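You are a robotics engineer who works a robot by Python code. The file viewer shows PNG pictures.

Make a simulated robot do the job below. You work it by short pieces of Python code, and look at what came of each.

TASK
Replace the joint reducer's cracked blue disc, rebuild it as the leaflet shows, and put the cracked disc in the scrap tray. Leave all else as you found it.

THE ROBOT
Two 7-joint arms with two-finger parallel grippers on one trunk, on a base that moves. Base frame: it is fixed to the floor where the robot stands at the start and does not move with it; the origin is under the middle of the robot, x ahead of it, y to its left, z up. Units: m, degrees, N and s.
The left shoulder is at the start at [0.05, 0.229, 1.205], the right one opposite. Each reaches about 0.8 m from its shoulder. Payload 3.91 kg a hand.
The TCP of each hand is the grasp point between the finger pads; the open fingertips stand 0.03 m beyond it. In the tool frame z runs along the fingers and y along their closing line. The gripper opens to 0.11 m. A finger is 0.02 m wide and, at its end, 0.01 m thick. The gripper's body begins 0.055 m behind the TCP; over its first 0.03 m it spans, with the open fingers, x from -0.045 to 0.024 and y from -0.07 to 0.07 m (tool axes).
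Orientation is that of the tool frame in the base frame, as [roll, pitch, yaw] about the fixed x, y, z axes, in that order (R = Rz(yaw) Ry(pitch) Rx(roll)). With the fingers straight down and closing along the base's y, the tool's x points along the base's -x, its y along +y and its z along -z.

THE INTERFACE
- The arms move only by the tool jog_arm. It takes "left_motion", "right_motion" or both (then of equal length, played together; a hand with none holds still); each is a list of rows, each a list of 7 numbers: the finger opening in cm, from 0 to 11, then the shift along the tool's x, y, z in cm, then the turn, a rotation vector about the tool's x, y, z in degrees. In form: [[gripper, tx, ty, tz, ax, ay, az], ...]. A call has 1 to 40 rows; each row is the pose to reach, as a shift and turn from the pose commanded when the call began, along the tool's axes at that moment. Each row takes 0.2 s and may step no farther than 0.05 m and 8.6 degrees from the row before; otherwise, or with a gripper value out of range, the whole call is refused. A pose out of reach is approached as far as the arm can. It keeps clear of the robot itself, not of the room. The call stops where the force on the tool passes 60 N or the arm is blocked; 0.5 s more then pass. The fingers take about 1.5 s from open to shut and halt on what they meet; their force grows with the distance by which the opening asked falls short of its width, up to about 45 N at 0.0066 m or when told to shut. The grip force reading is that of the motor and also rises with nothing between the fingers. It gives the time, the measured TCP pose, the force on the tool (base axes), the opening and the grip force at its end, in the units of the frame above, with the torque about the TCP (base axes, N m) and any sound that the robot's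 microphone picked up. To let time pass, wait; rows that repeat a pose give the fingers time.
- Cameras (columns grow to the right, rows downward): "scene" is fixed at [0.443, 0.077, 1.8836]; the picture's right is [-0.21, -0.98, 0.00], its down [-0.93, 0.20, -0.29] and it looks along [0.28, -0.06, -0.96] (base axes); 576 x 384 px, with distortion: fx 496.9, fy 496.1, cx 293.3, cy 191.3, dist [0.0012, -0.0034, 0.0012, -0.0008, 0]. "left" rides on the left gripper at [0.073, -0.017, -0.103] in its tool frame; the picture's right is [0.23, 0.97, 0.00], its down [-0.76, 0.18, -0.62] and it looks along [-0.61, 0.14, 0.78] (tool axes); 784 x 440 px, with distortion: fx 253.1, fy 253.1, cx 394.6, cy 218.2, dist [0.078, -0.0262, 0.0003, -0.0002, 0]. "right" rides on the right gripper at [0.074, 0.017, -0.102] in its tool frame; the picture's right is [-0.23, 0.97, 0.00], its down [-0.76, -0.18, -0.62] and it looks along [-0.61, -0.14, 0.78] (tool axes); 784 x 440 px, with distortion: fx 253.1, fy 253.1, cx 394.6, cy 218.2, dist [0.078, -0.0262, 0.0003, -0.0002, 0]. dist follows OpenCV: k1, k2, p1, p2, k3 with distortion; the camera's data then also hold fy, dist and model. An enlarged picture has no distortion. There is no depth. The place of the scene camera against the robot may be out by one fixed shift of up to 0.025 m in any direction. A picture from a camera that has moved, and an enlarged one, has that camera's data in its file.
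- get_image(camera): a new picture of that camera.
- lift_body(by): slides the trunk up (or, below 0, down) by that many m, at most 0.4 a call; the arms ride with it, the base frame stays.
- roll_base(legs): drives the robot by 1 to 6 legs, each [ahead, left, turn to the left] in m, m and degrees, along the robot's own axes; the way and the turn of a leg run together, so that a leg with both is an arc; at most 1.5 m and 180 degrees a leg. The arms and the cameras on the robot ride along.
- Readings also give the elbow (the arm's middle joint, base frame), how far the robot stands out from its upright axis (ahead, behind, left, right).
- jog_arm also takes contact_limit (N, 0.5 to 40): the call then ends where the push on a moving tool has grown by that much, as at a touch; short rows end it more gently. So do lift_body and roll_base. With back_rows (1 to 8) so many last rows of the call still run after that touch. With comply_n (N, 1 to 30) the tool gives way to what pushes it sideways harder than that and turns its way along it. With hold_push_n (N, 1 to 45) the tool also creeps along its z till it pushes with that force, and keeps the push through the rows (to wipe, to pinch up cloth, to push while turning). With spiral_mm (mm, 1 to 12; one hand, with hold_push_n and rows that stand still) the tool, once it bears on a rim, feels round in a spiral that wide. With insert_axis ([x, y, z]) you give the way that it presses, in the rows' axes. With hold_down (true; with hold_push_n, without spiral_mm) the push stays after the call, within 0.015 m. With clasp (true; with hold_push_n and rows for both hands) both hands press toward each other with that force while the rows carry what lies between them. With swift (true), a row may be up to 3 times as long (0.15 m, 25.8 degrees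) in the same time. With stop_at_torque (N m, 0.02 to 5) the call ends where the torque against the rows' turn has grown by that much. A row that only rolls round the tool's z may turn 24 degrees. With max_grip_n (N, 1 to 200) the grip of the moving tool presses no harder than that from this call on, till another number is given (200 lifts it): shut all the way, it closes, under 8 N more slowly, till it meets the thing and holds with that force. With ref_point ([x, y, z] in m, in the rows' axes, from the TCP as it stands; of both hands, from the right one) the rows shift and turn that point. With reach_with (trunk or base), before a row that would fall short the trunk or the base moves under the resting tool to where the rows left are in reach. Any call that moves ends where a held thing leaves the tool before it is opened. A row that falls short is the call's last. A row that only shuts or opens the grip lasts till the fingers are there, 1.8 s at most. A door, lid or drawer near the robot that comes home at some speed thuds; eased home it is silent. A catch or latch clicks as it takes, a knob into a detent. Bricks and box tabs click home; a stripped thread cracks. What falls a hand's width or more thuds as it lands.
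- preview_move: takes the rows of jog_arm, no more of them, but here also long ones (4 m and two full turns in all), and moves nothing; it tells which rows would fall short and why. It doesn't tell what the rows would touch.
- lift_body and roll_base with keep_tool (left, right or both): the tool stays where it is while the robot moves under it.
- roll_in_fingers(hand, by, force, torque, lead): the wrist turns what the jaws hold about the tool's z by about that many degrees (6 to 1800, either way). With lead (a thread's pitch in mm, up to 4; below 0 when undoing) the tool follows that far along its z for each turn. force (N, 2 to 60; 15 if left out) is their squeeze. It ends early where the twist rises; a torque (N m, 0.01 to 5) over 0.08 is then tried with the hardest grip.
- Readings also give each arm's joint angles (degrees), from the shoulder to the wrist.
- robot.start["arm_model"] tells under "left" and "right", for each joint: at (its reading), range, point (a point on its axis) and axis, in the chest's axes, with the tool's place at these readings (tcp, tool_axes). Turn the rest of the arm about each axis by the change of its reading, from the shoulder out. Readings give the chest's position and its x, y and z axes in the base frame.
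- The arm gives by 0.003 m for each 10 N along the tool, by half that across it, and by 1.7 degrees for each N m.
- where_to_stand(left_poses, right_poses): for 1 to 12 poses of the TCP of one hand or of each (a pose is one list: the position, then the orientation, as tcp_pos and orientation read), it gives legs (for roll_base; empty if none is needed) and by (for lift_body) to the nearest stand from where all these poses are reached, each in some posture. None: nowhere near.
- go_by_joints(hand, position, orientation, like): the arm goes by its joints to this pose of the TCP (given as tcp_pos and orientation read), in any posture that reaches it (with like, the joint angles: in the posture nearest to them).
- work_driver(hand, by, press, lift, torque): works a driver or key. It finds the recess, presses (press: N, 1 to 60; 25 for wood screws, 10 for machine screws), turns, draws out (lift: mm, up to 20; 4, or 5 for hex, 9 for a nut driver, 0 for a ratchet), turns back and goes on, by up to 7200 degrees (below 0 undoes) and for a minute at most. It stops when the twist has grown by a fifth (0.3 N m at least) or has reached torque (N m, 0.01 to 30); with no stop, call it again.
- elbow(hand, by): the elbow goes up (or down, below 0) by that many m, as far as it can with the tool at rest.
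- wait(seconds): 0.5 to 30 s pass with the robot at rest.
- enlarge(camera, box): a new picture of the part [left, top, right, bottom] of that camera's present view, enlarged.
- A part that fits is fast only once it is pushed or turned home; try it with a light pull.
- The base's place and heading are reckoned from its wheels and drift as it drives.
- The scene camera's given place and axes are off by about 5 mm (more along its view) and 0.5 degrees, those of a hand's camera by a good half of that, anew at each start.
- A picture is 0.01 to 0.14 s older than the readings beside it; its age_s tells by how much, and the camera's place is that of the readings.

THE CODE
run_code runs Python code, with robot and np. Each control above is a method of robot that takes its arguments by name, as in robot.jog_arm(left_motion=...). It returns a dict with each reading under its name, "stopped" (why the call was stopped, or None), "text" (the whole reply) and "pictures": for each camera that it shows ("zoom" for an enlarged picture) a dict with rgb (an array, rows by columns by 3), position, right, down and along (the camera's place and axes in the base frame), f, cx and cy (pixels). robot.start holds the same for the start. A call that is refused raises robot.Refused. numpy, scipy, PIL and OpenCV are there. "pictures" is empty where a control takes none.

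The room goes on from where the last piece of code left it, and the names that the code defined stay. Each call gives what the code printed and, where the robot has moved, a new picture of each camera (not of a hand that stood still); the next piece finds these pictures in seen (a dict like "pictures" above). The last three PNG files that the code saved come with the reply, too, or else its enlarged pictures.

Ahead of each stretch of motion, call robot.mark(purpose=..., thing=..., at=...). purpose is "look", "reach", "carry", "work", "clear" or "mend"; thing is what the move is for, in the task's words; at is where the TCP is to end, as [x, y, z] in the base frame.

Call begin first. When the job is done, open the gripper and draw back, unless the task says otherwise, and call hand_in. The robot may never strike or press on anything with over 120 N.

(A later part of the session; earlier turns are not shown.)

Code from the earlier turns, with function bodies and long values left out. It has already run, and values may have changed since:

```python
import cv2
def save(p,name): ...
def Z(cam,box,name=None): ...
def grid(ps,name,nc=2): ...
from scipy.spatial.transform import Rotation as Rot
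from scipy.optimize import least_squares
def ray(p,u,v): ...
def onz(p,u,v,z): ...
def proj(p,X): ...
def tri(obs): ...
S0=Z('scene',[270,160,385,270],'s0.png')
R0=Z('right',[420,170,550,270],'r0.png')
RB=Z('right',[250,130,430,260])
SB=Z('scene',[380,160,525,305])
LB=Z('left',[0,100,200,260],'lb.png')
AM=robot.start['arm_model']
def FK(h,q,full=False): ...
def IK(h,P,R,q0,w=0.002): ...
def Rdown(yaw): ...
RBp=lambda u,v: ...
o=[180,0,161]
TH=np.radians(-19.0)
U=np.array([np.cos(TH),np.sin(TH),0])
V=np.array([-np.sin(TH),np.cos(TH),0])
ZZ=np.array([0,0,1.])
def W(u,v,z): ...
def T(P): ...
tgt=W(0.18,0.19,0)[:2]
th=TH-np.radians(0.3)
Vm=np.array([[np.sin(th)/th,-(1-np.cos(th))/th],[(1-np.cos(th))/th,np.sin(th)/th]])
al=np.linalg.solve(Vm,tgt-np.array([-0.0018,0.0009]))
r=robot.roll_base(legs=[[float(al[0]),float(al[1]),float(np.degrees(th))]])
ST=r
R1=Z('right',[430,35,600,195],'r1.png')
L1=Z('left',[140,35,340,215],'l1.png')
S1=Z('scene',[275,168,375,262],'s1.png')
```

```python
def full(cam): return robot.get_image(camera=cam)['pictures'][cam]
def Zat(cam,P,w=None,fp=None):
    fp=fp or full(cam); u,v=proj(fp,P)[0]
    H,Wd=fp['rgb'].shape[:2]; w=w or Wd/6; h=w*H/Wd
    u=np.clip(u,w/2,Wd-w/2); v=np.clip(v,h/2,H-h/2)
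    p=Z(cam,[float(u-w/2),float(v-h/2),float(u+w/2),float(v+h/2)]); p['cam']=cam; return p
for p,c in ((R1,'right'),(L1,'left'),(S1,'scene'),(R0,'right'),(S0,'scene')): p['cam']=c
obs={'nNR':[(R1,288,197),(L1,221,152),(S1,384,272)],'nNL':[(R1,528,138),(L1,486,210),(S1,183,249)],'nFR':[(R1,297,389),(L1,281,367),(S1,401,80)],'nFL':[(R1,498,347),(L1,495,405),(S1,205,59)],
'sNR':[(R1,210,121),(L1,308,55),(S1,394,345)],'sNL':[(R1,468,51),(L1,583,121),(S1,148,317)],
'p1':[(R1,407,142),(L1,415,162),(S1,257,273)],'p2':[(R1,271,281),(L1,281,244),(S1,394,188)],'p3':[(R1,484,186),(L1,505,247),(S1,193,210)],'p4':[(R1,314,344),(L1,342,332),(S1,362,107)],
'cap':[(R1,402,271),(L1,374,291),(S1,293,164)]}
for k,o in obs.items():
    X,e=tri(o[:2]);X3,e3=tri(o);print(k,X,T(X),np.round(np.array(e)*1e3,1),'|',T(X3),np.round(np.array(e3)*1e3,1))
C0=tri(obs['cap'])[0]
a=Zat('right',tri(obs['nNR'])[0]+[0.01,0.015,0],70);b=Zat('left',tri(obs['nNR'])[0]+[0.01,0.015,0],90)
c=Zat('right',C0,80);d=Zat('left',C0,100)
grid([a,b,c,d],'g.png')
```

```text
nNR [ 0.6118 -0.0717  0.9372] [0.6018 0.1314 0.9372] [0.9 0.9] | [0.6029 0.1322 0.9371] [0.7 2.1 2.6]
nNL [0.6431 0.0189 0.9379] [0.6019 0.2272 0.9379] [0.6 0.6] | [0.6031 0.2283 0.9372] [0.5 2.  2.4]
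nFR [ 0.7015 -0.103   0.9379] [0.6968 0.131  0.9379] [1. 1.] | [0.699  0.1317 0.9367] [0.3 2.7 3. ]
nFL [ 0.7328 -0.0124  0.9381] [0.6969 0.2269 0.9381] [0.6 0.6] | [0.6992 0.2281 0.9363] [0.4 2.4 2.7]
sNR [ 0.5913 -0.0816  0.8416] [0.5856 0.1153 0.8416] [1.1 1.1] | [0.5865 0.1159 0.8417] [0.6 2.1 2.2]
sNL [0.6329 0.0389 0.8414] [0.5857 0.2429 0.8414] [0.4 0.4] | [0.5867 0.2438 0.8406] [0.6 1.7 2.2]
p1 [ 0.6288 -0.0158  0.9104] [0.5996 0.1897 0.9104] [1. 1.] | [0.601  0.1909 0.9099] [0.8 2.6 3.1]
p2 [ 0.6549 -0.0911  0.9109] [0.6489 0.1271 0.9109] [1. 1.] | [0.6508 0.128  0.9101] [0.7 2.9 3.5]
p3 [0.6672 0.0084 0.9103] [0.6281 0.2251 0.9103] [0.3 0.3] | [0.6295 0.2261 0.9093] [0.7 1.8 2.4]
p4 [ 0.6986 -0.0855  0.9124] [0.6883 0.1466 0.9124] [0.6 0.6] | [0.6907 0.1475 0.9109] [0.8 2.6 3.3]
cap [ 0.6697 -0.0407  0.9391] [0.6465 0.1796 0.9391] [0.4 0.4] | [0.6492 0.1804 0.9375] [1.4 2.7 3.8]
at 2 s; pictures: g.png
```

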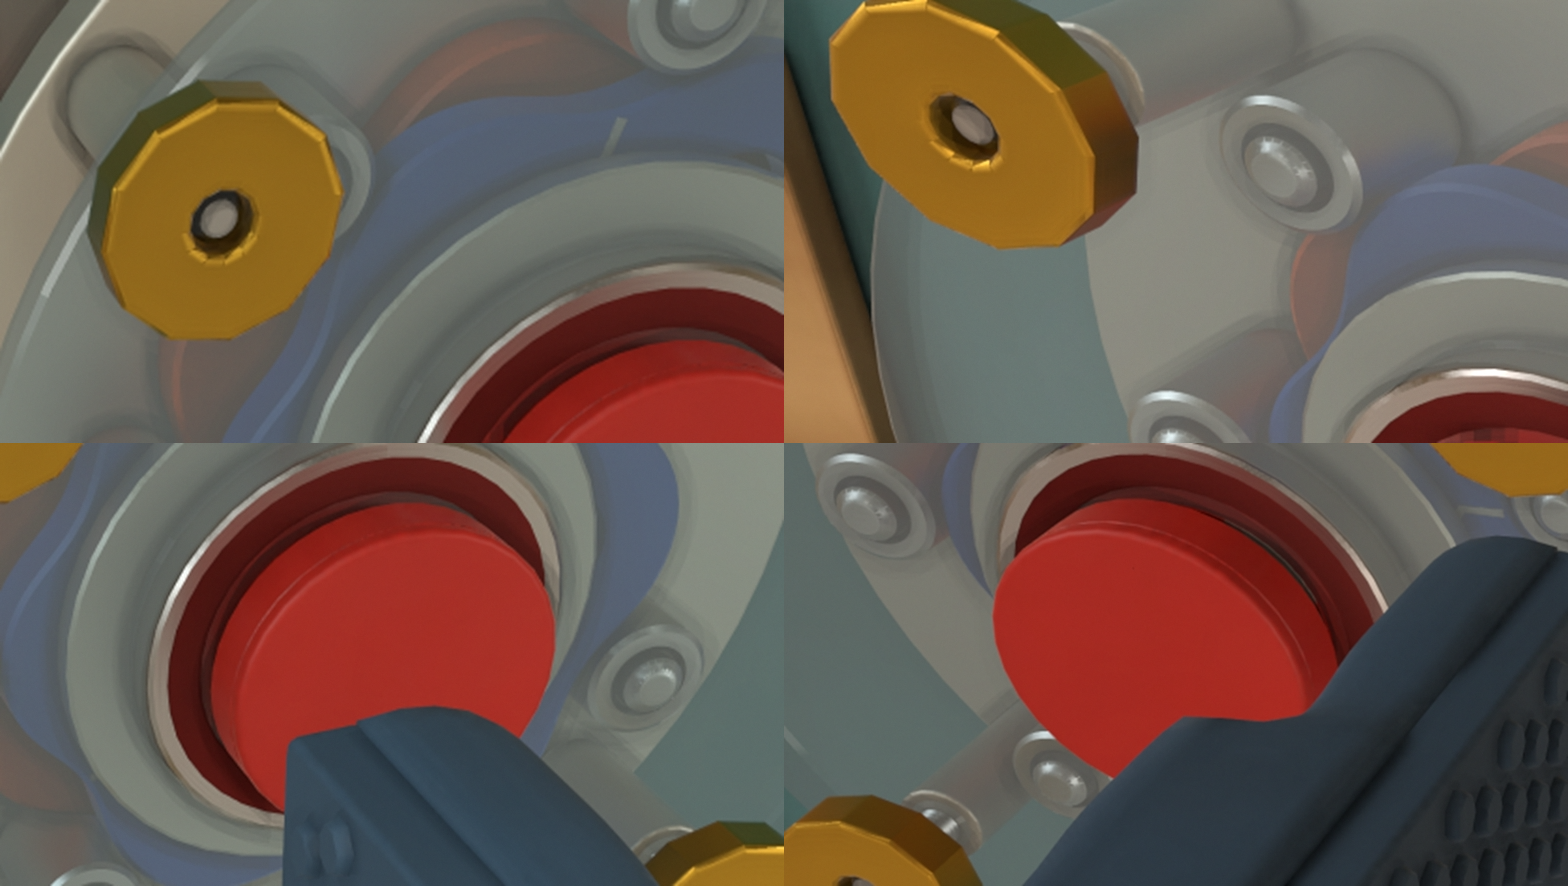

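```python
def circ(c,r,n=120):
    t=np.linspace(0,2*np.pi,n);return np.array(c)+np.stack([r*np.cos(t),r*np.sin(t),0*t],1)
def overlay(p,curves,sc=1,pts=()):
    im=cv2.resize(p['rgb'],None,fx=sc,fy=sc,interpolation=cv2.INTER_CUBIC).copy()
    cols=[(0,255,0),(255,255,0),(0,255,255),(255,0,255),(255,255,255),(255,128,0)]
    for i,c in enumerate(curves):
        q=(proj(p,c)+0.5)*sc-0.5
        for x,y in q:
            if abs(x)<5000 and abs(y)<5000: cv2.circle(im,(int(round(x)),int(round(y))),1,cols[i%6],-1)
    for P in pts:
        x,y=(proj(p,P)[0]+0.5)*sc-0.5; cv2.drawMarker(im,(int(round(x)),int(round(y))),(0,255,0),cv2.MARKER_CROSS,10,1)
    return {'rgb':im}
def fitcircle(obs,c0,r0,fixz=None,fixr=None,fixc=None):
    # obs: list of (pic, [(u,v),...]); horizontal circle
    def un(x):
        return (np.array([x[0],x[1]]) if fixc is None else np.array(fixc[:2])),(x[2] if fixz is None else fixz),(x[3] if fixr is None else fixr)
    def f(x):
        c,z,r=un(x);e=[]
        for p,L in obs:
            for u,v in L: e.append(np.linalg.norm(onz(p,u,v,z)[:2]-c)-r)
        return np.r_[np.array(e)*1e3,(x-np.r_[c0,r0])*1e-2]
    s=least_squares(f,np.r_[c0,r0]);c,z,r=un(s.x)
    return np.r_[c,z],r,np.abs(s.fun[:-4]).max()
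off=lambda L,dx,dy:[(u-dx,v-dy) for u,v in L]
# cap top
capR=off([(232,700),(260,625),(340,555),(440,531),(520,556),(554,640),(535,715)],0,443);capL=off([(994,620),(1020,560),(1110,530),(1200,555),(1280,625),(1307,700),(1020,695),(1100,770)],784,443)
for nm,o,r0 in [('cap',[(c,capR),(d,capL)],0.02),
 ('bearing red outer',[(c,off([(168,680),(200,570),(290,487),(420,456),(510,490),(542,560),(210,785)],0,443)),(d,off([(1015,545),(1050,480),(1140,454),(1250,480),(1330,550),(1375,620)],784,443))],0.022),
 ('flange plate',[(c,off([(67,680),(100,540),(170,450),(130,810),(240,855),(593,530)],0,443)),(d,off([(971,510),(985,570),(1400,485),(1450,535)],784,443)),(a,[(313,440),(380,315),(500,212),(620,167),(740,165)]),(b,off([(1304,400),(1335,330),(1410,285),(1500,272)],784,0))],0.033),
 ('nutNR top',[(a,[(252,101),(320,131),(342,200),(297,303),(228,338),(166,338),(117,308),(103,250),(116,187),(160,128)]),(b,off([(832,40),(833,105),(865,165),(925,215),(995,247),(1060,243),(1090,215),(1092,155),(1057,85),(995,30),(925,4)],784,0))],0.012),
 ('nutNR bottom',[(a,[(198,81),(263,83),(135,110),(96,165),(87,230)]),(b,off([(1137,135),(1137,195),(1105,70),(1045,15)],784,0))],0.012),
 ('cover rim',[(R1,[(566,200),(560,160),(555,270),(520,325),(350,407),(260,370),(226,290),(240,215),(330,120),(420,85)]),(L1,[(193,215),(205,270),(250,335),(566,300),(555,240),(440,115),(340,88),(545,380)])],0.075),
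 ('housing top',[(R1,[(222,240),(250,170),(330,90),(420,68),(490,110),(521,190),(505,260)]),(L1,[(254,200),(290,105),(360,72),(460,100),(560,195),(583,280)])],0.075),
 ]:
    c0=tri(obs['nNR'][:2])[0] if 'nut' in nm else W(0.6494,0.1792,0.93)
    cc,rr,e=fitcircle(o,c0,r0,fixc=(tri(obs['nNR'][:2])[0] if 'bottom' in nm else None));print(nm,T(cc),round(rr,4),round(e,2))
```

```text
cap [0.6503 0.1793 0.9391] 0.0202 1.07
bearing red outer [0.65   0.1791 0.925 ] 0.0248 1.06
flange plate [0.65   0.179  0.9156] 0.0352 0.97
nutNR top [0.6022 0.1313 0.9383] 0.0126 0.96
nutNR bottom [0.6018 0.1314 0.9295] 0.012 0.7
cover rim [0.6495 0.1797 0.9253] 0.0772 3.72
housing top [0.6492 0.1805 0.8882] 0.0746 3.17
at 2 s; pictures: none, as the robot has not moved
```

```python
from scipy.spatial.transform import Slerp
def Rt(d=0.0): return Rdown(-19.0+d)
def meas(r,h): return np.array(r[h+'_tcp_pos'],float),Rot.from_euler('xyz',r[h+'_orientation'],degrees=True).as_matrix()
CMD={h:{'P':meas(ST,h)[0],'R':meas(ST,h)[1],'g':11.0,'n':1} for h in ('left','right')}
def wp(P=None,R=None,g=None,v=0.04,b=0.03,a=7.5): return dict(P=None if P is None else np.array(P,float),R=R,g=g,v=v,b=b,a=a)
def plan(h,wps,N=None,acc=0.016):
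    c=CMD[h];Ps=[c['P']];Rs=[c['R']];gs=[c['g']]
    for w in wps:
        Ps.append(Ps[-1] if w['P'] is None else w['P']);Rs.append(Rs[-1] if w['R'] is None else w['R']);gs.append(gs[-1] if w['g'] is None else w['g'])
    n=len(wps);sl=Slerp(np.arange(n+1),Rot.from_matrix(np.array(Rs)))
    L=[np.linalg.norm(Ps[i+1]-Ps[i]) for i in range(n)]
    s=np.linspace(0,n,200*n+1);seg=np.minimum(s.astype(int),n-1);fr=s-seg
    X=np.array([Ps[i]+(Ps[i+1]-Ps[i])*f for i,f in zip(seg,fr)])
    for k in range(1,n):
        if min(L[k-1],L[k])<1e-5: continue
        b=min(wps[k-1]['b'],0.5*L[k-1],0.5*L[k])
        if b<=0: continue
        f0=b/L[k-1];f1=b/L[k];A=Ps[k]+(Ps[k-1]-Ps[k])*f0;B=Ps[k]+(Ps[k+1]-Ps[k])*f1
        m=(s>=k-f0)&(s<=k+f1);t=np.where(s[m]<k,0.5*(s[m]-(k-f0))/f0,0.5+0.5*(s[m]-k)/f1)[:,None]
        X[m]=(1-t)**2*A+2*t*(1-t)*Ps[k]+t**2*B
    RR=sl(s);dang=np.degrees((RR[1:]*RR[:-1].inv()).magnitude());dl=np.linalg.norm(np.diff(X,axis=0),axis=1)
    vm=np.array([wps[i]['v'] for i in seg[:-1]]);am=np.array([wps[i]['a'] for i in seg[:-1]])
    d=np.maximum(dl,dang*0.04/7.5)+1e-9; tmin=np.maximum(dl/vm,dang/am)+1e-9
    vv=np.r_[0.004,(d/tmin)];vv[-1]=min(vv[-1],0.003)
    for i in range(len(d)): vv[i+1]=min(vv[i+1],np.sqrt(vv[i]**2+2*acc*d[i]))
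    for i in range(len(d)-1,-1,-1): vv[i]=min(vv[i],np.sqrt(vv[i+1]**2+2*acc*d[i]))
    tt=np.r_[0,np.cumsum(np.maximum(2*d/(vv[1:]+vv[:-1]),tmin))]
    n0=max(1,int(np.ceil(tt[-1])));N=max(N or 0,n0)
    out=[]
    for k in range(1,N+1):
        sk=np.interp(tt[-1]*k/N,tt,s);sk=min(sk,n)
        P=np.array([np.interp(sk,s,X[:,j]) for j in range(3)])
        i=min(max(int(np.ceil(sk-1e-6)),1),n)
        out.append((P,sl([sk])[0].as_matrix(),gs[i]))
    out[-1]=(Ps[-1],Rs[-1],gs[-1])
    return out
def rows(h,path):
    c=CMD[h]
    return [[float(g)]+[float(x) for x in c['R'].T@(P-c['P'])*100]+[float(x) for x in np.degrees(Rot.from_matrix(c['R'].T@R).as_rotvec())] for P,R,g in path]
LAST=ST;LOG=[]
def yawof(R): return (np.degrees(np.arctan2(-R[1,0],-R[0,0]))+19+180)%360-180
def show(r,hs):
    for h in hs:
        P,R=meas(r,h);print(h,'uvz',T(P),'yaw %.1f'%yawof(R),'z',T(R[:,2]).round(3),'F',T(r[h+'_contact_force']).round(1),'Tq',T(r[h+'_wrist_torque']).round(2),'open',r[h+'_opening'],'gf',r[h+'_grip_force'],'q',r[h+'_joint angles'])
    ex=[l for l in r['text'].split('\n') if not l.startswith(('left_','right_','t:','trunk','robot x','stands','chest'))]
    print('t',r['t'],'stopped:',r['stopped'],ex)
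def resync(r,h,g=None):
    P,R=meas(r,h);CMD[h].update(P=P,R=R,n=1)
    if g is not None: CMD[h]['g']=g
def run(paths,fuse=True,sync=False,**kw):
    global LAST
    args={h+'_motion':rows(h,p) for h,p in paths.items()}
    r=robot.jog_arm(**args,**kw);LAST=r;LOG.append(r)
    for h,p in paths.items():
        c=CMD[h];c['g']=p[-1][2]
        if r['stopped'] or sync: resync(r,h)
        else:
            c['P'],c['R']=p[-1][0].copy(),p[-1][1].copy();P,R=meas(r,h)
            e=P-c['P'];er=Rot.from_matrix(R@c['R'].T).as_rotvec()
            print(h,'err mm',(T(e)*1e3).round(1),'deg',np.degrees(T(er)).round(2))
            if fuse and np.linalg.norm(r[h+'_contact_force'])<2.5:
                K=max(1/(c['n']+1),0.3);c['n']+=1
                c['P']=c['P']+K*e;c['R']=Rot.from_rotvec(K*er).as_matrix()@c['R']
    show(r,paths.keys());return r
def mv(h,wps,hold=0,**kw):
    p=plan(h,wps);p=p+[p[-1]]*hold;return run({h:p},**kw)
def mv2(wl,wr,**kw):
    pl,pr=plan('left',wl),plan('right',wr);N=max(len(pl),len(pr))
    return run({'left':plan('left',wl,N),'right':plan('right',wr,N)},**kw)
def grip(h,g,n=1,**kw):
    c=CMD[h];return run({h:[(c['P'],c['R'],g)]*n},fuse=False,**kw)
def prev(h,wps): print(robot.preview_move(**{h+'_motion':rows(h,plan(h,wps))})['text'])
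def mark(p,t,P): robot.mark(purpose=p,thing=t,at=[round(float(x),4) for x in P])
CU,CV=0.6497,0.1792
wl=[wp(W(0.59,0.41,1.08),Rt(),g=11)];wr=[wp(W(CU,CV,1.04),Rt(),g=5.4),wp(W(CU,CV,0.99))]
prev('right',wr)
mark('reach','red cap',W(CU,CV,0.99))
r=mv2(wl,wr)
```

```text
every row is in reach
left err mm [-2.5 -1.7 -1.3] deg [-0.  -0.1 -0.1]
right err mm [-0.1 -3.8  1.5] deg [-0.1  0.1 -0.4]
left uvz [0.5875 0.4083 1.0787] yaw -0.1 z [ 0.002 -0.    -1.   ] F [ 0.3 -0.5  0.7] Tq [ 0.02 -0.02  0.01] open 0.11 gf 0.0 q [110.7, 54.6, -103.0, 114.8, -77.6, 88.6, -120.7]
right uvz [0.6496 0.1754 0.9915] yaw -0.4 z [-0.002 -0.002 -1.   ] F [0.3 0.4 0. ] Tq [-0.02 -0.01  0.05] open 0.0537 gf 0.0 q [85.3, 14.0, -88.3, 85.1, -94.6, 90.3, -109.4]
t 4.5 stopped: None ["left joints allow a turn about the tool's z of: [50.0, -300.0]", "right joints allow a turn about the tool's z of: [280.0, -60.0]"]
at 5 s; pictures: scene, right, left
```

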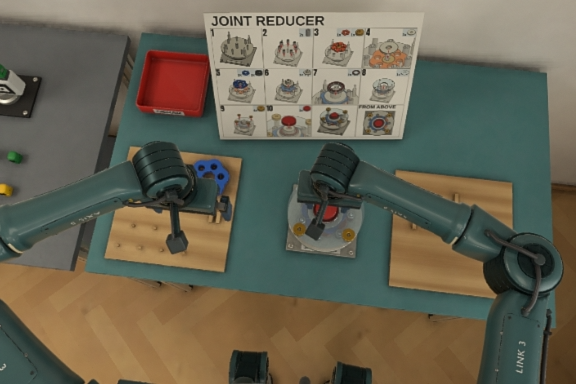

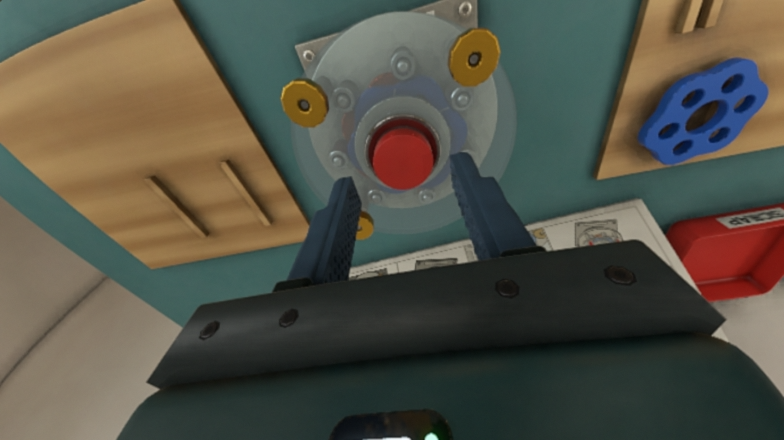

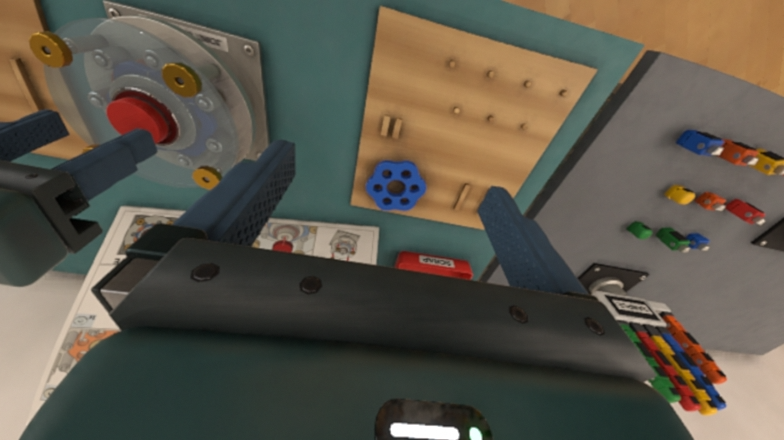

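```python
def chk(r,h):
    P,R=FK(h,r[h+'_joint angles']);A=np.array(r['chest axes']).T;return T(A@P+np.array(r['chest position'])),T(r[h+'_tcp_pos'])
for rr in (robot.start,ST,LAST):
    print(chk(rr,'left'),chk(rr,'right'),rr['chest position'])
def fingers(r,h):
    P,R=meas(r,h);o=r[h+'_opening']/2;cs=[]
    for sg in (1,-1):
        pts=[[-.01,o,0],[-.01,o,.03],[.01,o,.03],[.01,o,0],[.01,o,.03],[.01,o+.01,.03],[-.01,o+.01,.03],[-.01,o,.03]]
        pts=np.array(pts)*[1,sg,1];L=np.vstack([np.linspace(pts[i],pts[i+1],12) for i in range(len(pts)-1)]);cs.append(P+L@R.T)
    return cs
R2=Z('right',[270,15,530,250]);R2['cam']='right'
L2=Z('left',[10,10,260,200]);L2['cam']='left'
NUT={'NR':(CU-.048,CV-.048),'NL':(CU-.048,CV+.048),'FR':(CU+.048,CV-.048),'FL':(CU+.048,CV+.048)}
cs=fingers(LAST,'right')+[circ(W(CU,CV,0.939),0.02,50)]+[circ(W(*n,0.9383),0.0125,30) for n in NUT.values()]
save(overlay(R2,cs,2),'o1.png');save(overlay(L2,cs,2),'o2.png')
f=Z('right',[320,140,490,215]);f2=Z('left',[30,90,170,170]);grid([f,overlay(f,cs),f2,overlay(f2,cs)],'o3.png')
```

```text
(array([0.3197, 0.2674, 1.0921]), array([0.319 , 0.2674, 1.0915])) (array([ 0.416 , -0.0101,  1.1602]), array([ 0.4163, -0.0106,  1.1604])) [-0.0004, -0.0002, 1.2048]
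(array([0.5706, 0.3352, 1.092 ]), array([0.5706, 0.334 , 1.0929])) (array([0.5684, 0.0416, 1.1602]), array([0.5671, 0.0402, 1.1603])) [0.2321, 0.1221, 1.205]
(array([0.5885, 0.4089, 1.0794]), array([0.5875, 0.4083, 1.0787])) (array([0.6492, 0.1764, 0.9916]), array([0.6496, 0.1754, 0.9915])) [0.2306, 0.1215, 1.2069]
at 5 s; pictures: o1.png, o2.png, o3.png
```

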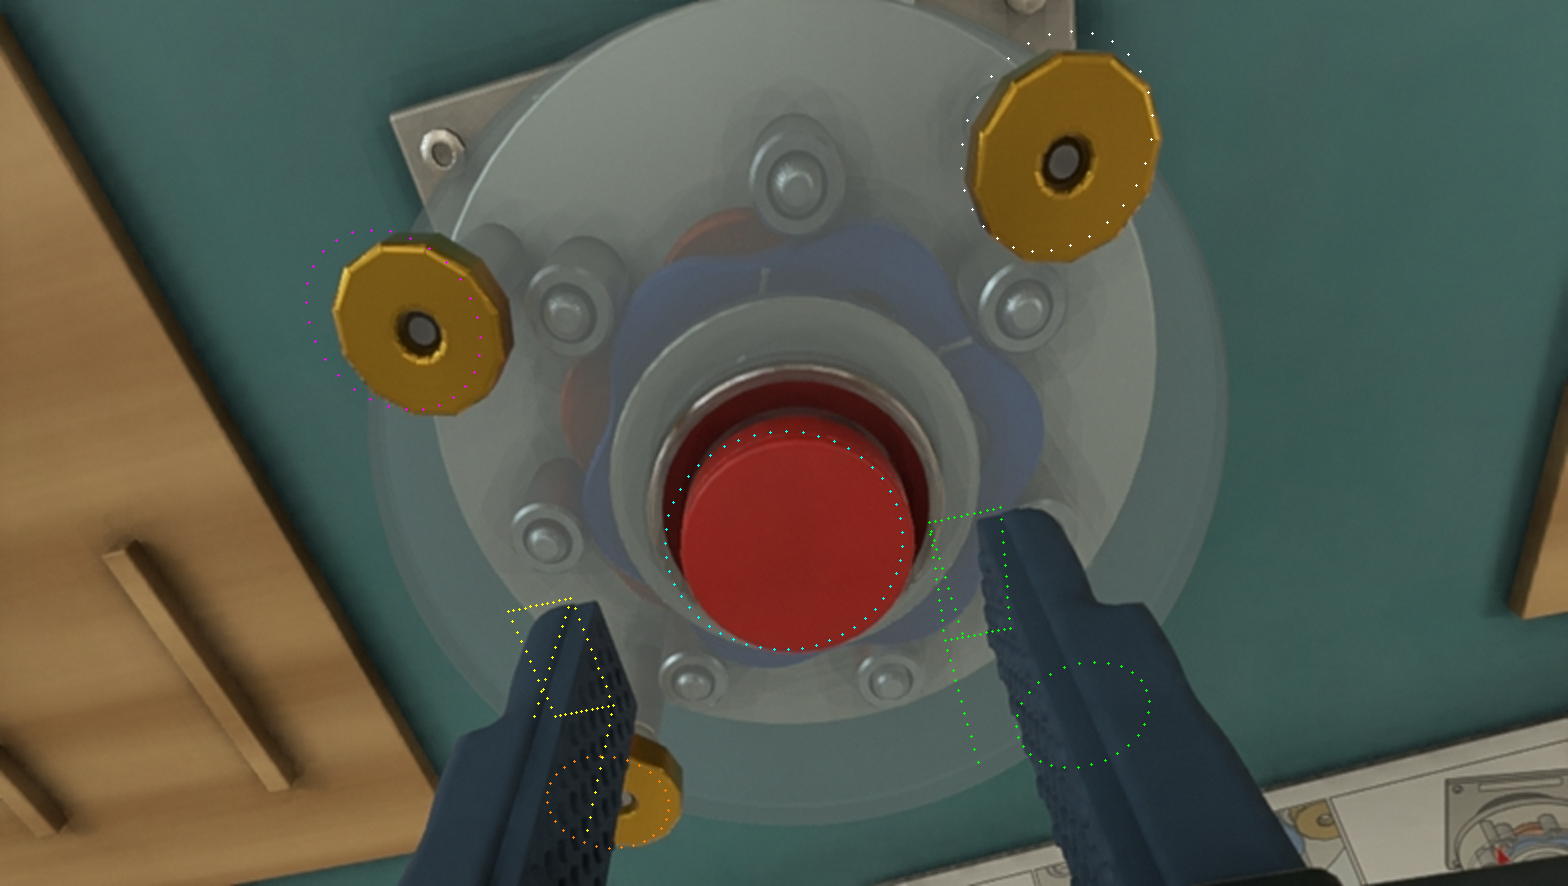

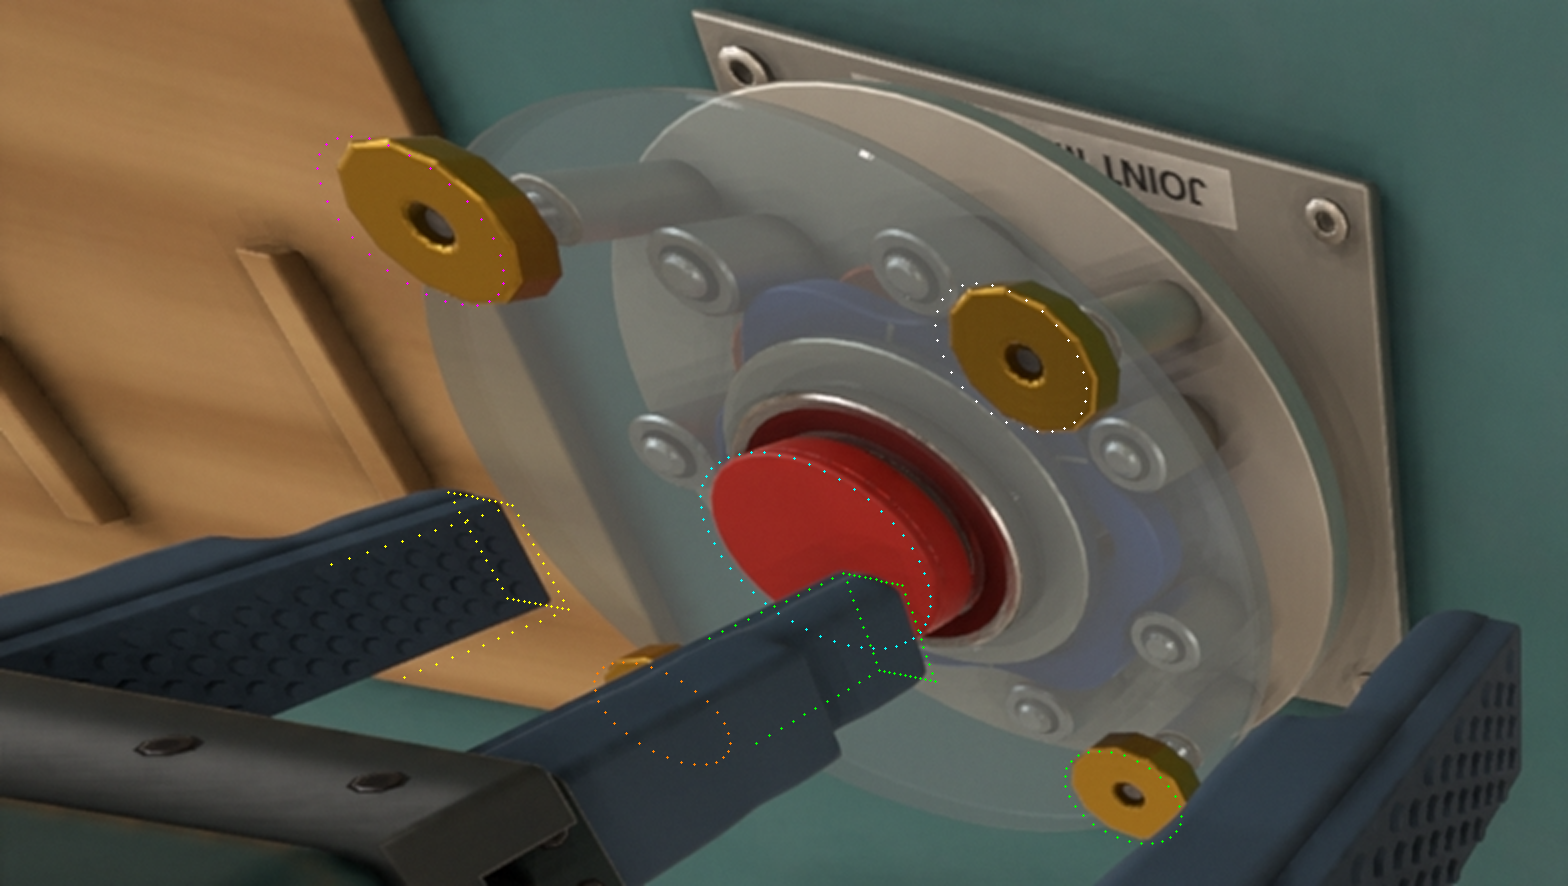

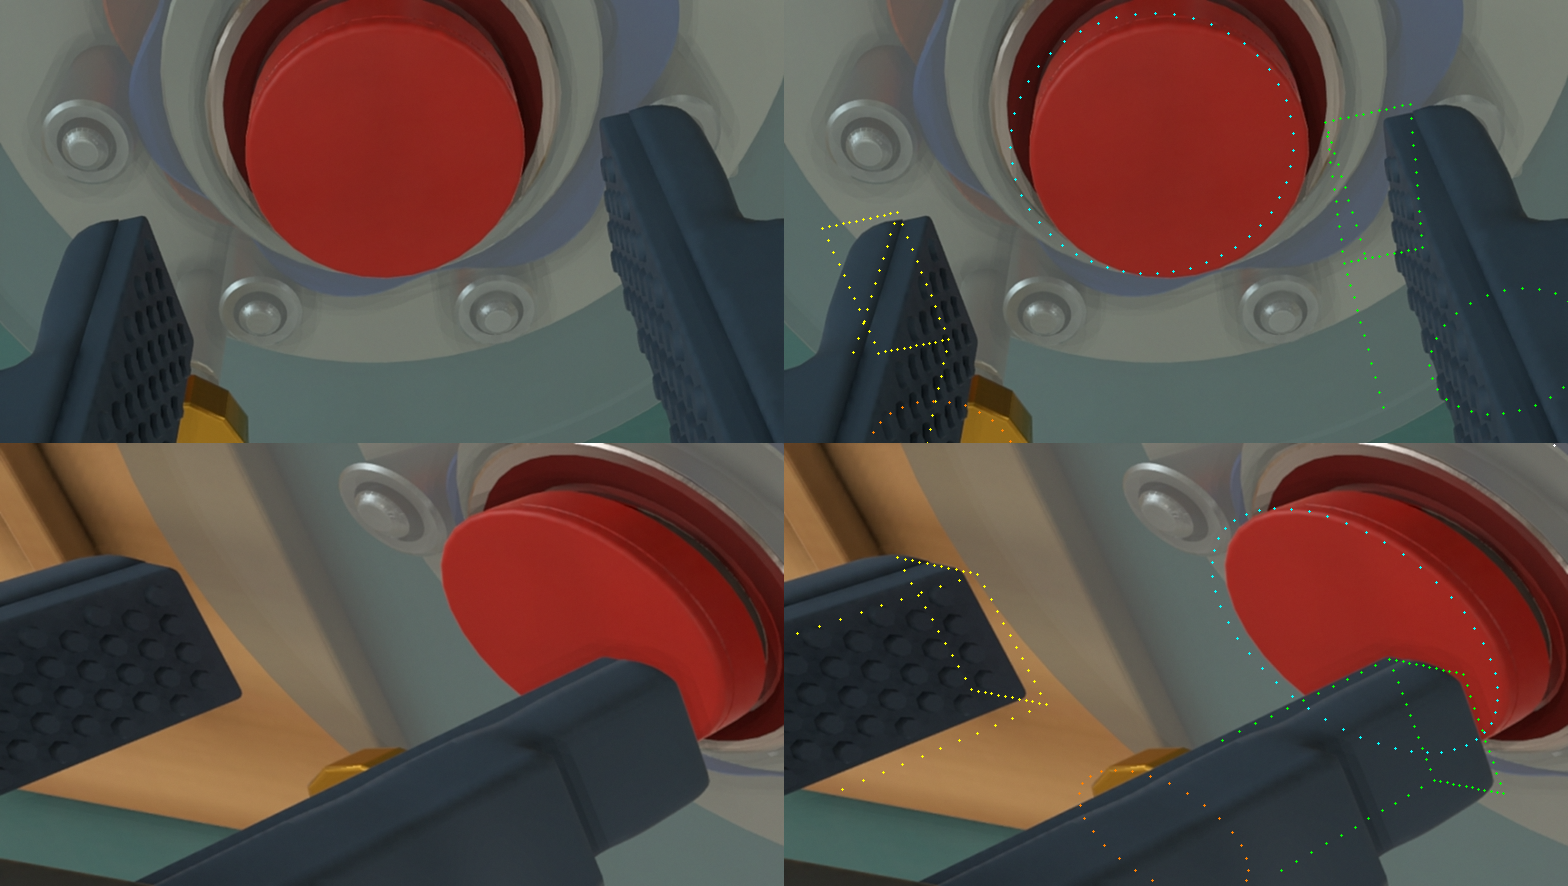

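```python
f['cam']='right';f2['cam']='left';RB['cam']='right';LB['cam']='left';SB['cam']='scene'
g1=Z('left',[440,165,570,238]);g2=Z('left',[215,125,345,198]);g1['cam']=g2['cam']='left'
g3=Z('right',[610,40,784,200]);g3['cam']='right';g4=Z('left',[335,105,495,220]);g4['cam']='left'
grid([g1,g2,g3,g4],'g.png')
```

```text
at 5 s; pictures: g.png
```

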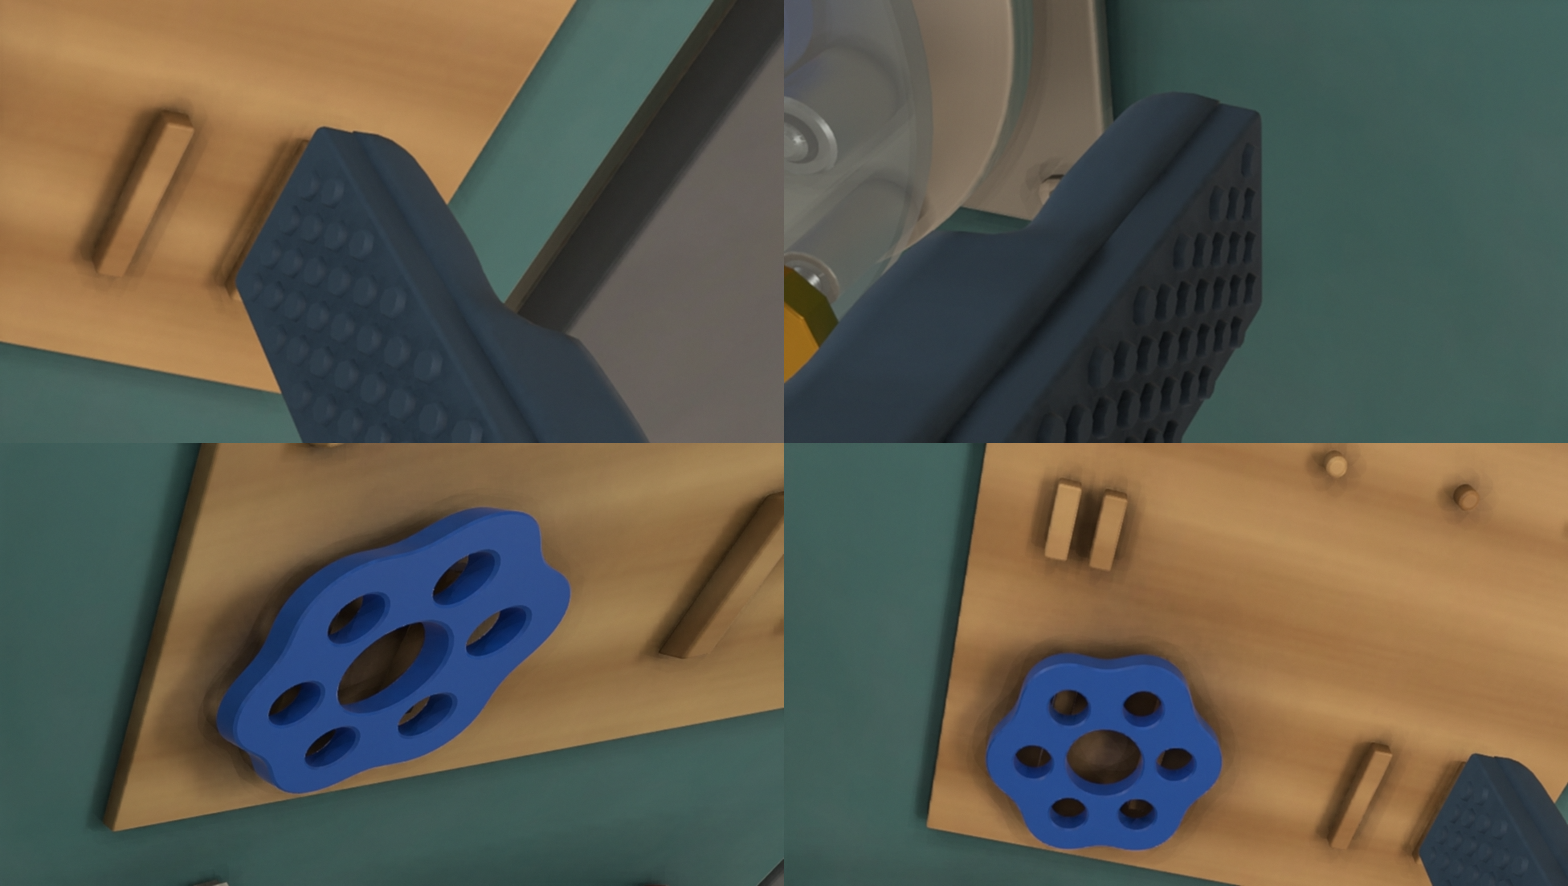

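```python
SHOT={}
def tag(ps,name,r):
    for p in ps: p['shot']=name
    SHOT[name]=r
for p in (a,c): p['cam']='right'
for p in (b,d): p['cam']='left'
tag([R0,RB,LB],'s0',robot.start);tag([R1,L1,a,b,c,d],'s1',ST);tag([R2,L2,f,f2,g1,g2,g3,g4],'s2',LAST)
h2=lambda p,u,v:(p,(u+.5)/2-.5,(v+.5)/2-.5)
OBS={k:list(v) for k,v in obs.items() if k!='cap'}
OBS['nNR']+=[h2(R2,422,331),h2(L2,432,219),(a,219,216),(b,972-784,124),(R0,329,254)]
OBS['nNL']+=[h2(R2,1064,160),h2(L2,1027,360),(R0,574,271)]
OBS['nFR']+=[h2(R2,627,800)];OBS['nFL']+=[h2(L2,1131,791)]
OBS['sNR']+=[h2(R2,441,150),h2(L2,743,64),(R0,252,77)];OBS['sNL']+=[h2(L2,1326,219)]
OBS['p1']+=[h2(R2,797,187),h2(L2,905,269)];OBS['p2']+=[h2(R2,545,543),h2(L2,659,447),(f,84,147),(f2,378,507-443)]
OBS['p3']+=[h2(R2,1022,313),h2(L2,1120,455)];OBS['p4']+=[h2(R2,690,686),(f,260,317)]
OBS['p5']=[h2(R2,890,684),(f,492,315),h2(L2,1033,713),(S1,279,79)]
OBS['p6']=[h2(L2,1162,643),(S1,203,124),(R1,474,279)]
OBS['p7']=[h2(R2,565,316),h2(L2,680,269),(S1,346,265),(L1,311,163)]
OBS['lbc']=[(g3,114,830-443),(g4,928-784,827-443)]
OBS['rl']=[(g3,674,657-443),(g4,1340-784,849-443),(g1,112,276)]
FOBS=[(f,'right',1,-1,146,216),(f,'right',-1,-1,193,339),(f,'right',1,1,600,121),(R1,'right',1,1,371,296),(R1,'right',-1,1,369,385),(RB,'right',1,-1,1053-784,191),(RB,'right',-1,-1,1099-784,278),
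(g1,'left',1,1,318,127),(g1,'left',-1,1,236,277),(g2,'left',1,-1,1260-784,111),(g2,'left',-1,-1,1262-784,298),(f2,'right',1,-1,178,569-443),(f2,'right',-1,-1,242,694-443)]
CAL={k:np.zeros(6) for k in ('left','right','scene')};SERR={};PTS={}
def corr(p,cal=None,serr=None):
    cal=cal or CAL;serr=SERR if serr is None else serr
    x=cal[p['cam']];Rc=np.array([p['right'],p['down'],p['along']]).T
    pos=np.array(p['position'])+Rc@x[:3];Rc=Rc@Rot.from_rotvec(x[3:]).as_matrix()
    k=(p.get('shot'),p['cam'])
    if k in serr:
        e=serr[k];P=np.array(SHOT[k[0]][k[1]+'_tcp_pos']);Re=Rot.from_rotvec(e[3:]).as_matrix();pos=P+e[:3]+Re@(pos-P);Rc=Re@Rc
    q=dict(p);q.update(position=pos,right=Rc[:,0],down=Rc[:,1],along=Rc[:,2]);return q
def BA(verbose=True):
    global CAL,SERR,PTS,FG
    names=list(OBS);keys=sorted({(p['shot'],p['cam']) for o in OBS.values() for p,_,_ in o if p['cam']!='scene'}|{(o[0]['shot'],o[0]['cam']) for o in FOBS}|{(o[0]['shot'],o[1]) for o in FOBS})
    X0=np.array([tri(OBS[n])[0] for n in names])
    def un(x):
        cal={k:x[6*i:6*i+6]*1e-3 for i,k in enumerate(('left','right','scene'))};fg=np.array([.01,.001,.03])+x[18:21]*1e-3
        se={k:x[21+6*i:27+6*i]*1e-3 for i,k in enumerate(keys)};X=X0+x[21+6*len(keys):].reshape(-1,3)*1e-3
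        return cal,fg,se,X
    def F(x):
        cal,fg,se,X=un(x);e=[];cache={}
        def cp(p):
            if id(p) not in cache: cache[id(p)]=corr(p,cal,se)
            return cache[id(p)]
        for n,P in zip(names,X):
            for p,u,v in OBS[n]:
                q=cp(p);sg=np.hypot(0.8,p['f']*0.00025/np.linalg.norm(P-q['position']));e+=list((proj(q,P)[0]-[u,v])/sg)
        for p,h,sx,sy,u,v in FOBS:
            r=SHOT[p['shot']];P,R=meas(r,h);s=se[(p['shot'],h)]
            Pt=P+s[:3]+Rot.from_rotvec(s[3:]).as_matrix()@R@np.array([sx*fg[0],sy*(r[h+'_opening']/2+fg[1]),fg[2]])
            e+=list((proj(cp(p),Pt)[0]-[u,v])/2.0)
        e+=list(x[:12]/np.array([3,3,3,5,5,5]*2))+list(x[12:18]/np.array([10,10,15,15,15,15]))+list(x[18:21]/[1,1,0.5])
        for i,k in enumerate(keys): e+=list(x[21+6*i:27+6*i]/(np.array([3,3,1,2,2,8]) if k[0]=='s0' else np.array([.6,.6,.6,1.5,1.5,1.5])))
        return np.array(e)
    s=least_squares(F,np.zeros(21+6*len(keys)+3*len(names)),loss='soft_l1',f_scale=2,x_scale=1.0,diff_step=None)
    CAL,FG,SERR,X=un(s.x);PTS=dict(zip(names,X))
    print('rms',np.sqrt(np.mean(s.fun**2)),'max',np.abs(s.fun).max(),'FG',FG)
    for k,v in CAL.items(): print(k,(v*1e3).round(1))
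    if verbose:
        for k,v in SERR.items(): print(k,(T(v[:3])*1e3).round(1),(T(v[3:])*1e3).round(1))
        for n in names: print(n,T(PTS[n]))
BA()
print(T(np.mean([PTS[k] for k in ('nNR','nNL','nFR','nFL')],0)))
```

```text
rms 0.7726913892401137 max 4.343547449436812 FG [0.0095 0.0012 0.03  ]
left [-0.1 -1.1 -0.3 -1.2  2.7 -3.2]
right [-5.  -0.   1.7  3.5 -3.9  3.4]
scene [ 8.3  1.4 -8.7 -0.9 -3.   5.7]
('s0', 'right') [-6.9 -3.7 -0.6] [-0.4  0.7 -3.1]
('s1', 'left') [ 0.  -0.2 -0.2] [0.4 0.1 0. ]
('s1', 'right') [0.2 0.1 0.4] [-0.1 -0.4  0.3]
('s2', 'left') [0.3 0.2 0.1] [-0.1 -0.3  0.1]
('s2', 'right') [-0.3  0.1 -0. ] [0.1 0.2 0.1]
nNR [0.6036 0.1272 0.9305]
nNL [0.6041 0.2249 0.93  ]
nFR [0.7013 0.1267 0.9301]
nFL [0.7016 0.2245 0.9298]
sNR [0.5868 0.1107 0.8319]
sNL [0.5875 0.241  0.8318]
p1 [0.6017 0.1869 0.9028]
p2 [0.6523 0.1229 0.9033]
p3 [0.6305 0.2223 0.9029]
p4 [0.6929 0.1427 0.904 ]
p5 [0.704  0.1861 0.9022]
p6 [0.6758 0.2223 0.9024]
p7 [0.6113 0.1434 0.9038]
lbc [0.7761 0.3762 0.8283]
rl [0.7462 0.5553 0.8285]
[0.6526 0.1758 0.9301]
at 5 s; pictures: none, as the robot has not moved
```

```python
C_=corr
capf=[(246,150),(270,85),(330,38),(400,24),(470,48),(515,105),(524,160),(495,232),(440,268),(380,277),(300,252),(260,205)]
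capf2=off([(442,572),(470,520),(530,512),(620,545),(690,600),(722,660),(718,720),(470,640),(520,694)],0,443)
CC=np.mean([PTS[k] for k in ('nNR','nNL','nFR','nFL')],0)
for nm,o,r0 in [('cap',[(c,capR),(d,capL),(f,capf),(f2,capf2)],0.02),
 ('bearing red outer',[(c,off([(168,680),(200,570),(290,487),(420,456),(510,490),(542,560),(210,785)],0,443)),(d,off([(1015,545),(1050,480),(1140,454),(1250,480),(1330,550),(1375,620)],784,443)),(f,[(223,110),(240,35),(542,100),(530,45)])],0.022),
 ('flange plate',[(c,off([(67,680),(100,540),(170,450),(130,810),(240,855),(593,530)],0,443)),(d,off([(971,510),(985,570),(1400,485),(1450,535)],784,443)),(a,[(313,440),(380,315),(500,212),(620,167),(740,165)]),(b,off([(1304,400),(1335,330),(1410,285),(1500,272)],784,0))],0.033),
 ('nutNR top',[(a,[(252,101),(320,131),(342,200),(297,303),(228,338),(166,338),(117,308),(103,250),(116,187),(160,128)]),(b,off([(832,40),(833,105),(865,165),(925,215),(995,247),(1060,243),(1090,215),(1092,155),(1057,85),(995,30),(925,4)],784,0))],0.012),
 ('nutNR bottom',[(a,[(198,81),(263,83),(135,110),(96,165),(87,230)]),(b,off([(1137,135),(1137,195),(1105,70),(1045,15)],784,0))],0.012),
 ('cap bottom',[(f2,off([(560,491),(620,503),(700,552),(755,620),(767,665)],0,443)),(c,off([(410,503),(330,517),(270,560)],0,443)),(d,off([(1130,499),(1210,520),(1290,580),(1335,655)],784,443))],0.02),
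 ]:
    c0=PTS['nNR'] if 'nut' in nm else CC
    cc,rr,e=fitcircle([(corr(p),L) for p,L in o],c0,r0,fixc=(c0 if 'bottom' in nm else None));print(nm,T(cc),round(rr,4),round(e,2))
cs=fingers(LAST,'right')+[circ([*CC[:2],0.932],0.0205,50)]+[circ([*PTS['n'+k][:2],0.9315],0.0128,30) for k in NUT]+[circ([*CC[:2],z],0.078,150) for z in (0.9225,0.9175)]+[circ([*CC[:2],0.88],0.075,150)]
save(overlay(corr(R2),cs,2),'o1.png');save(overlay(corr(L2),cs,2),'o2.png')
```

```text
cap [0.6536 0.1757 0.9315] 0.0206 0.88
bearing red outer [0.6528 0.1756 0.9173] 0.025 0.43
flange plate [0.6527 0.1754 0.9074] 0.0357 1.29
nutNR top [0.604  0.127  0.9318] 0.0128 0.41
nutNR bottom [0.6036 0.1272 0.9242] 0.013 0.36
cap bottom [0.6526 0.1758 0.9209] 0.0196 1.1
at 5 s; pictures: o1.png, o2.png
```

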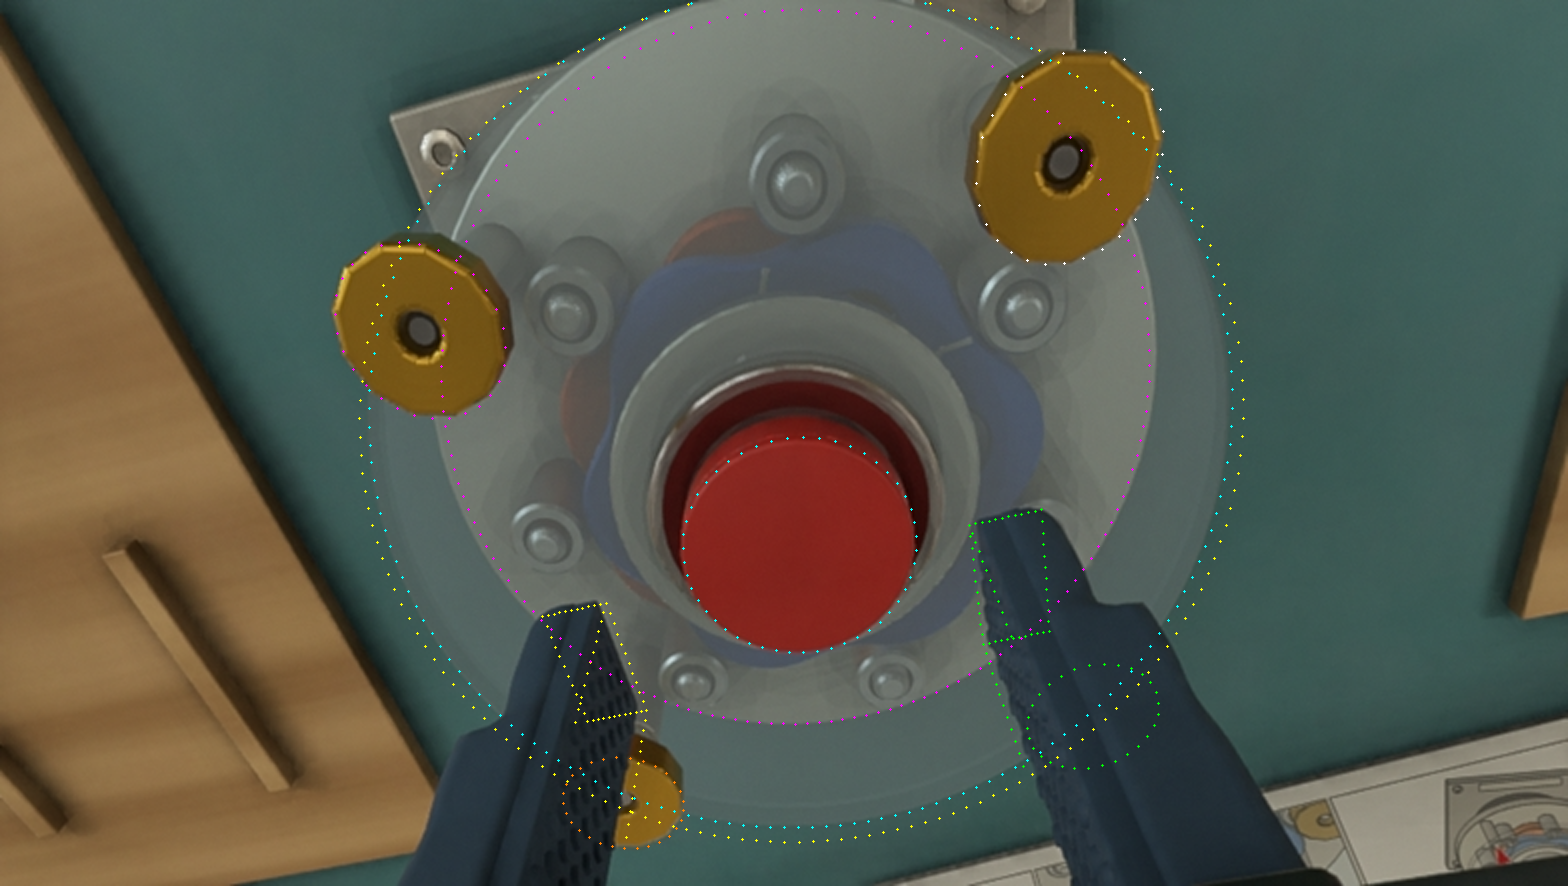

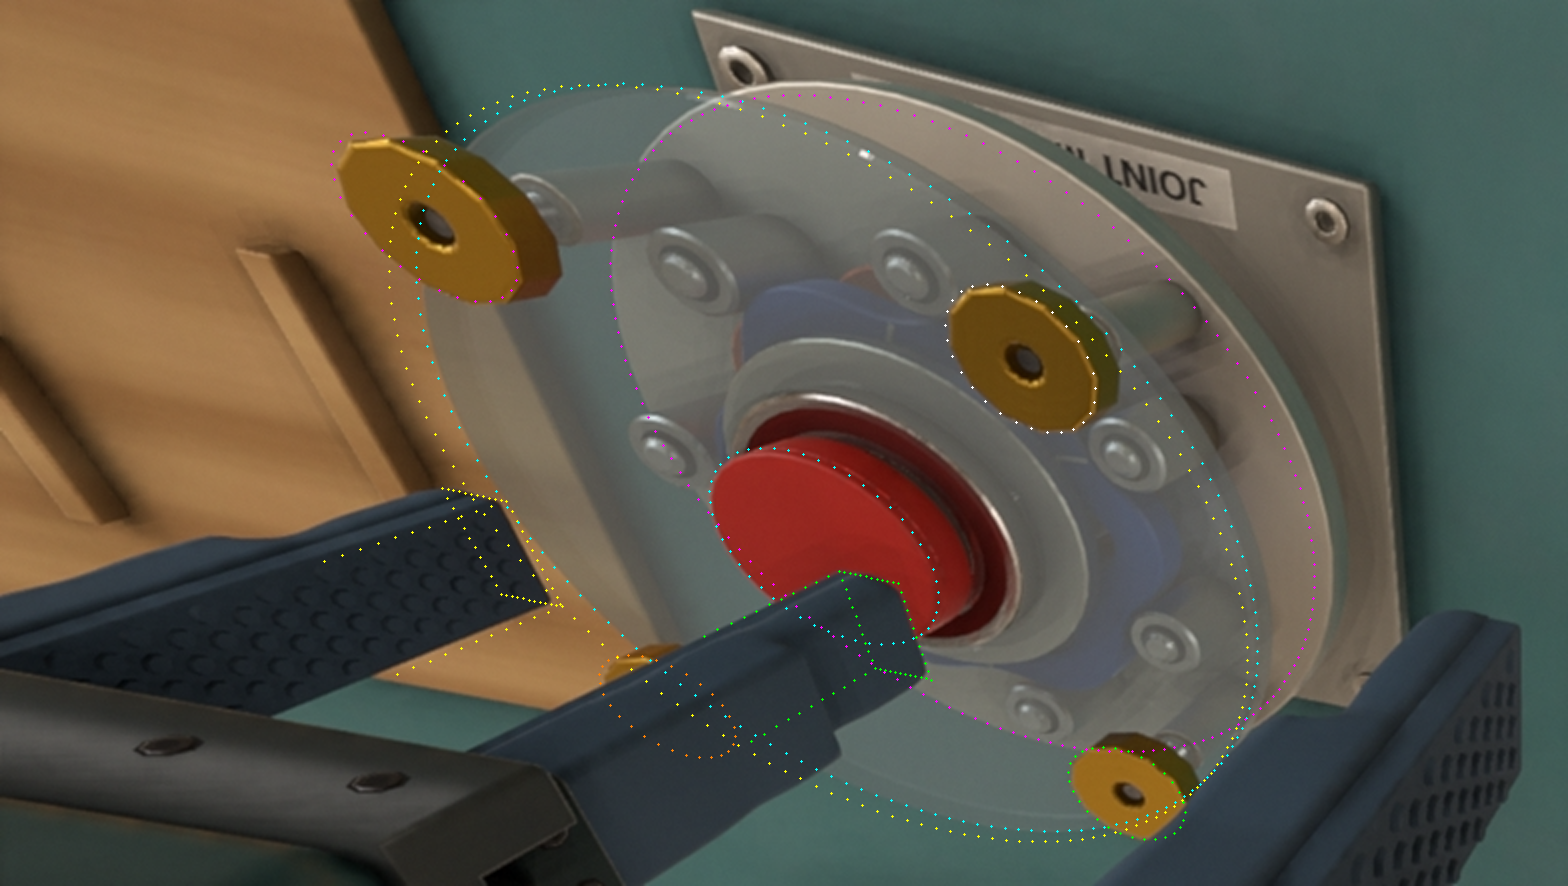

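```python
CU,CV=0.6527,0.1757
fl=full('left')
z1=Zat('left',PTS['nNR']-[0,0,0.01],50,fl);z2=Zat('left',PTS['nFL']-[0,0,0.01],50,fl);z3=Zat('left',W(CU,CV,0.92),80,fl);z4=Zat('right',PTS['nFR']-[0,0,0.01],50)
grid([z1,z2,z3,z4],'g.png')
```

```text
at 5 s; pictures: g.png
```

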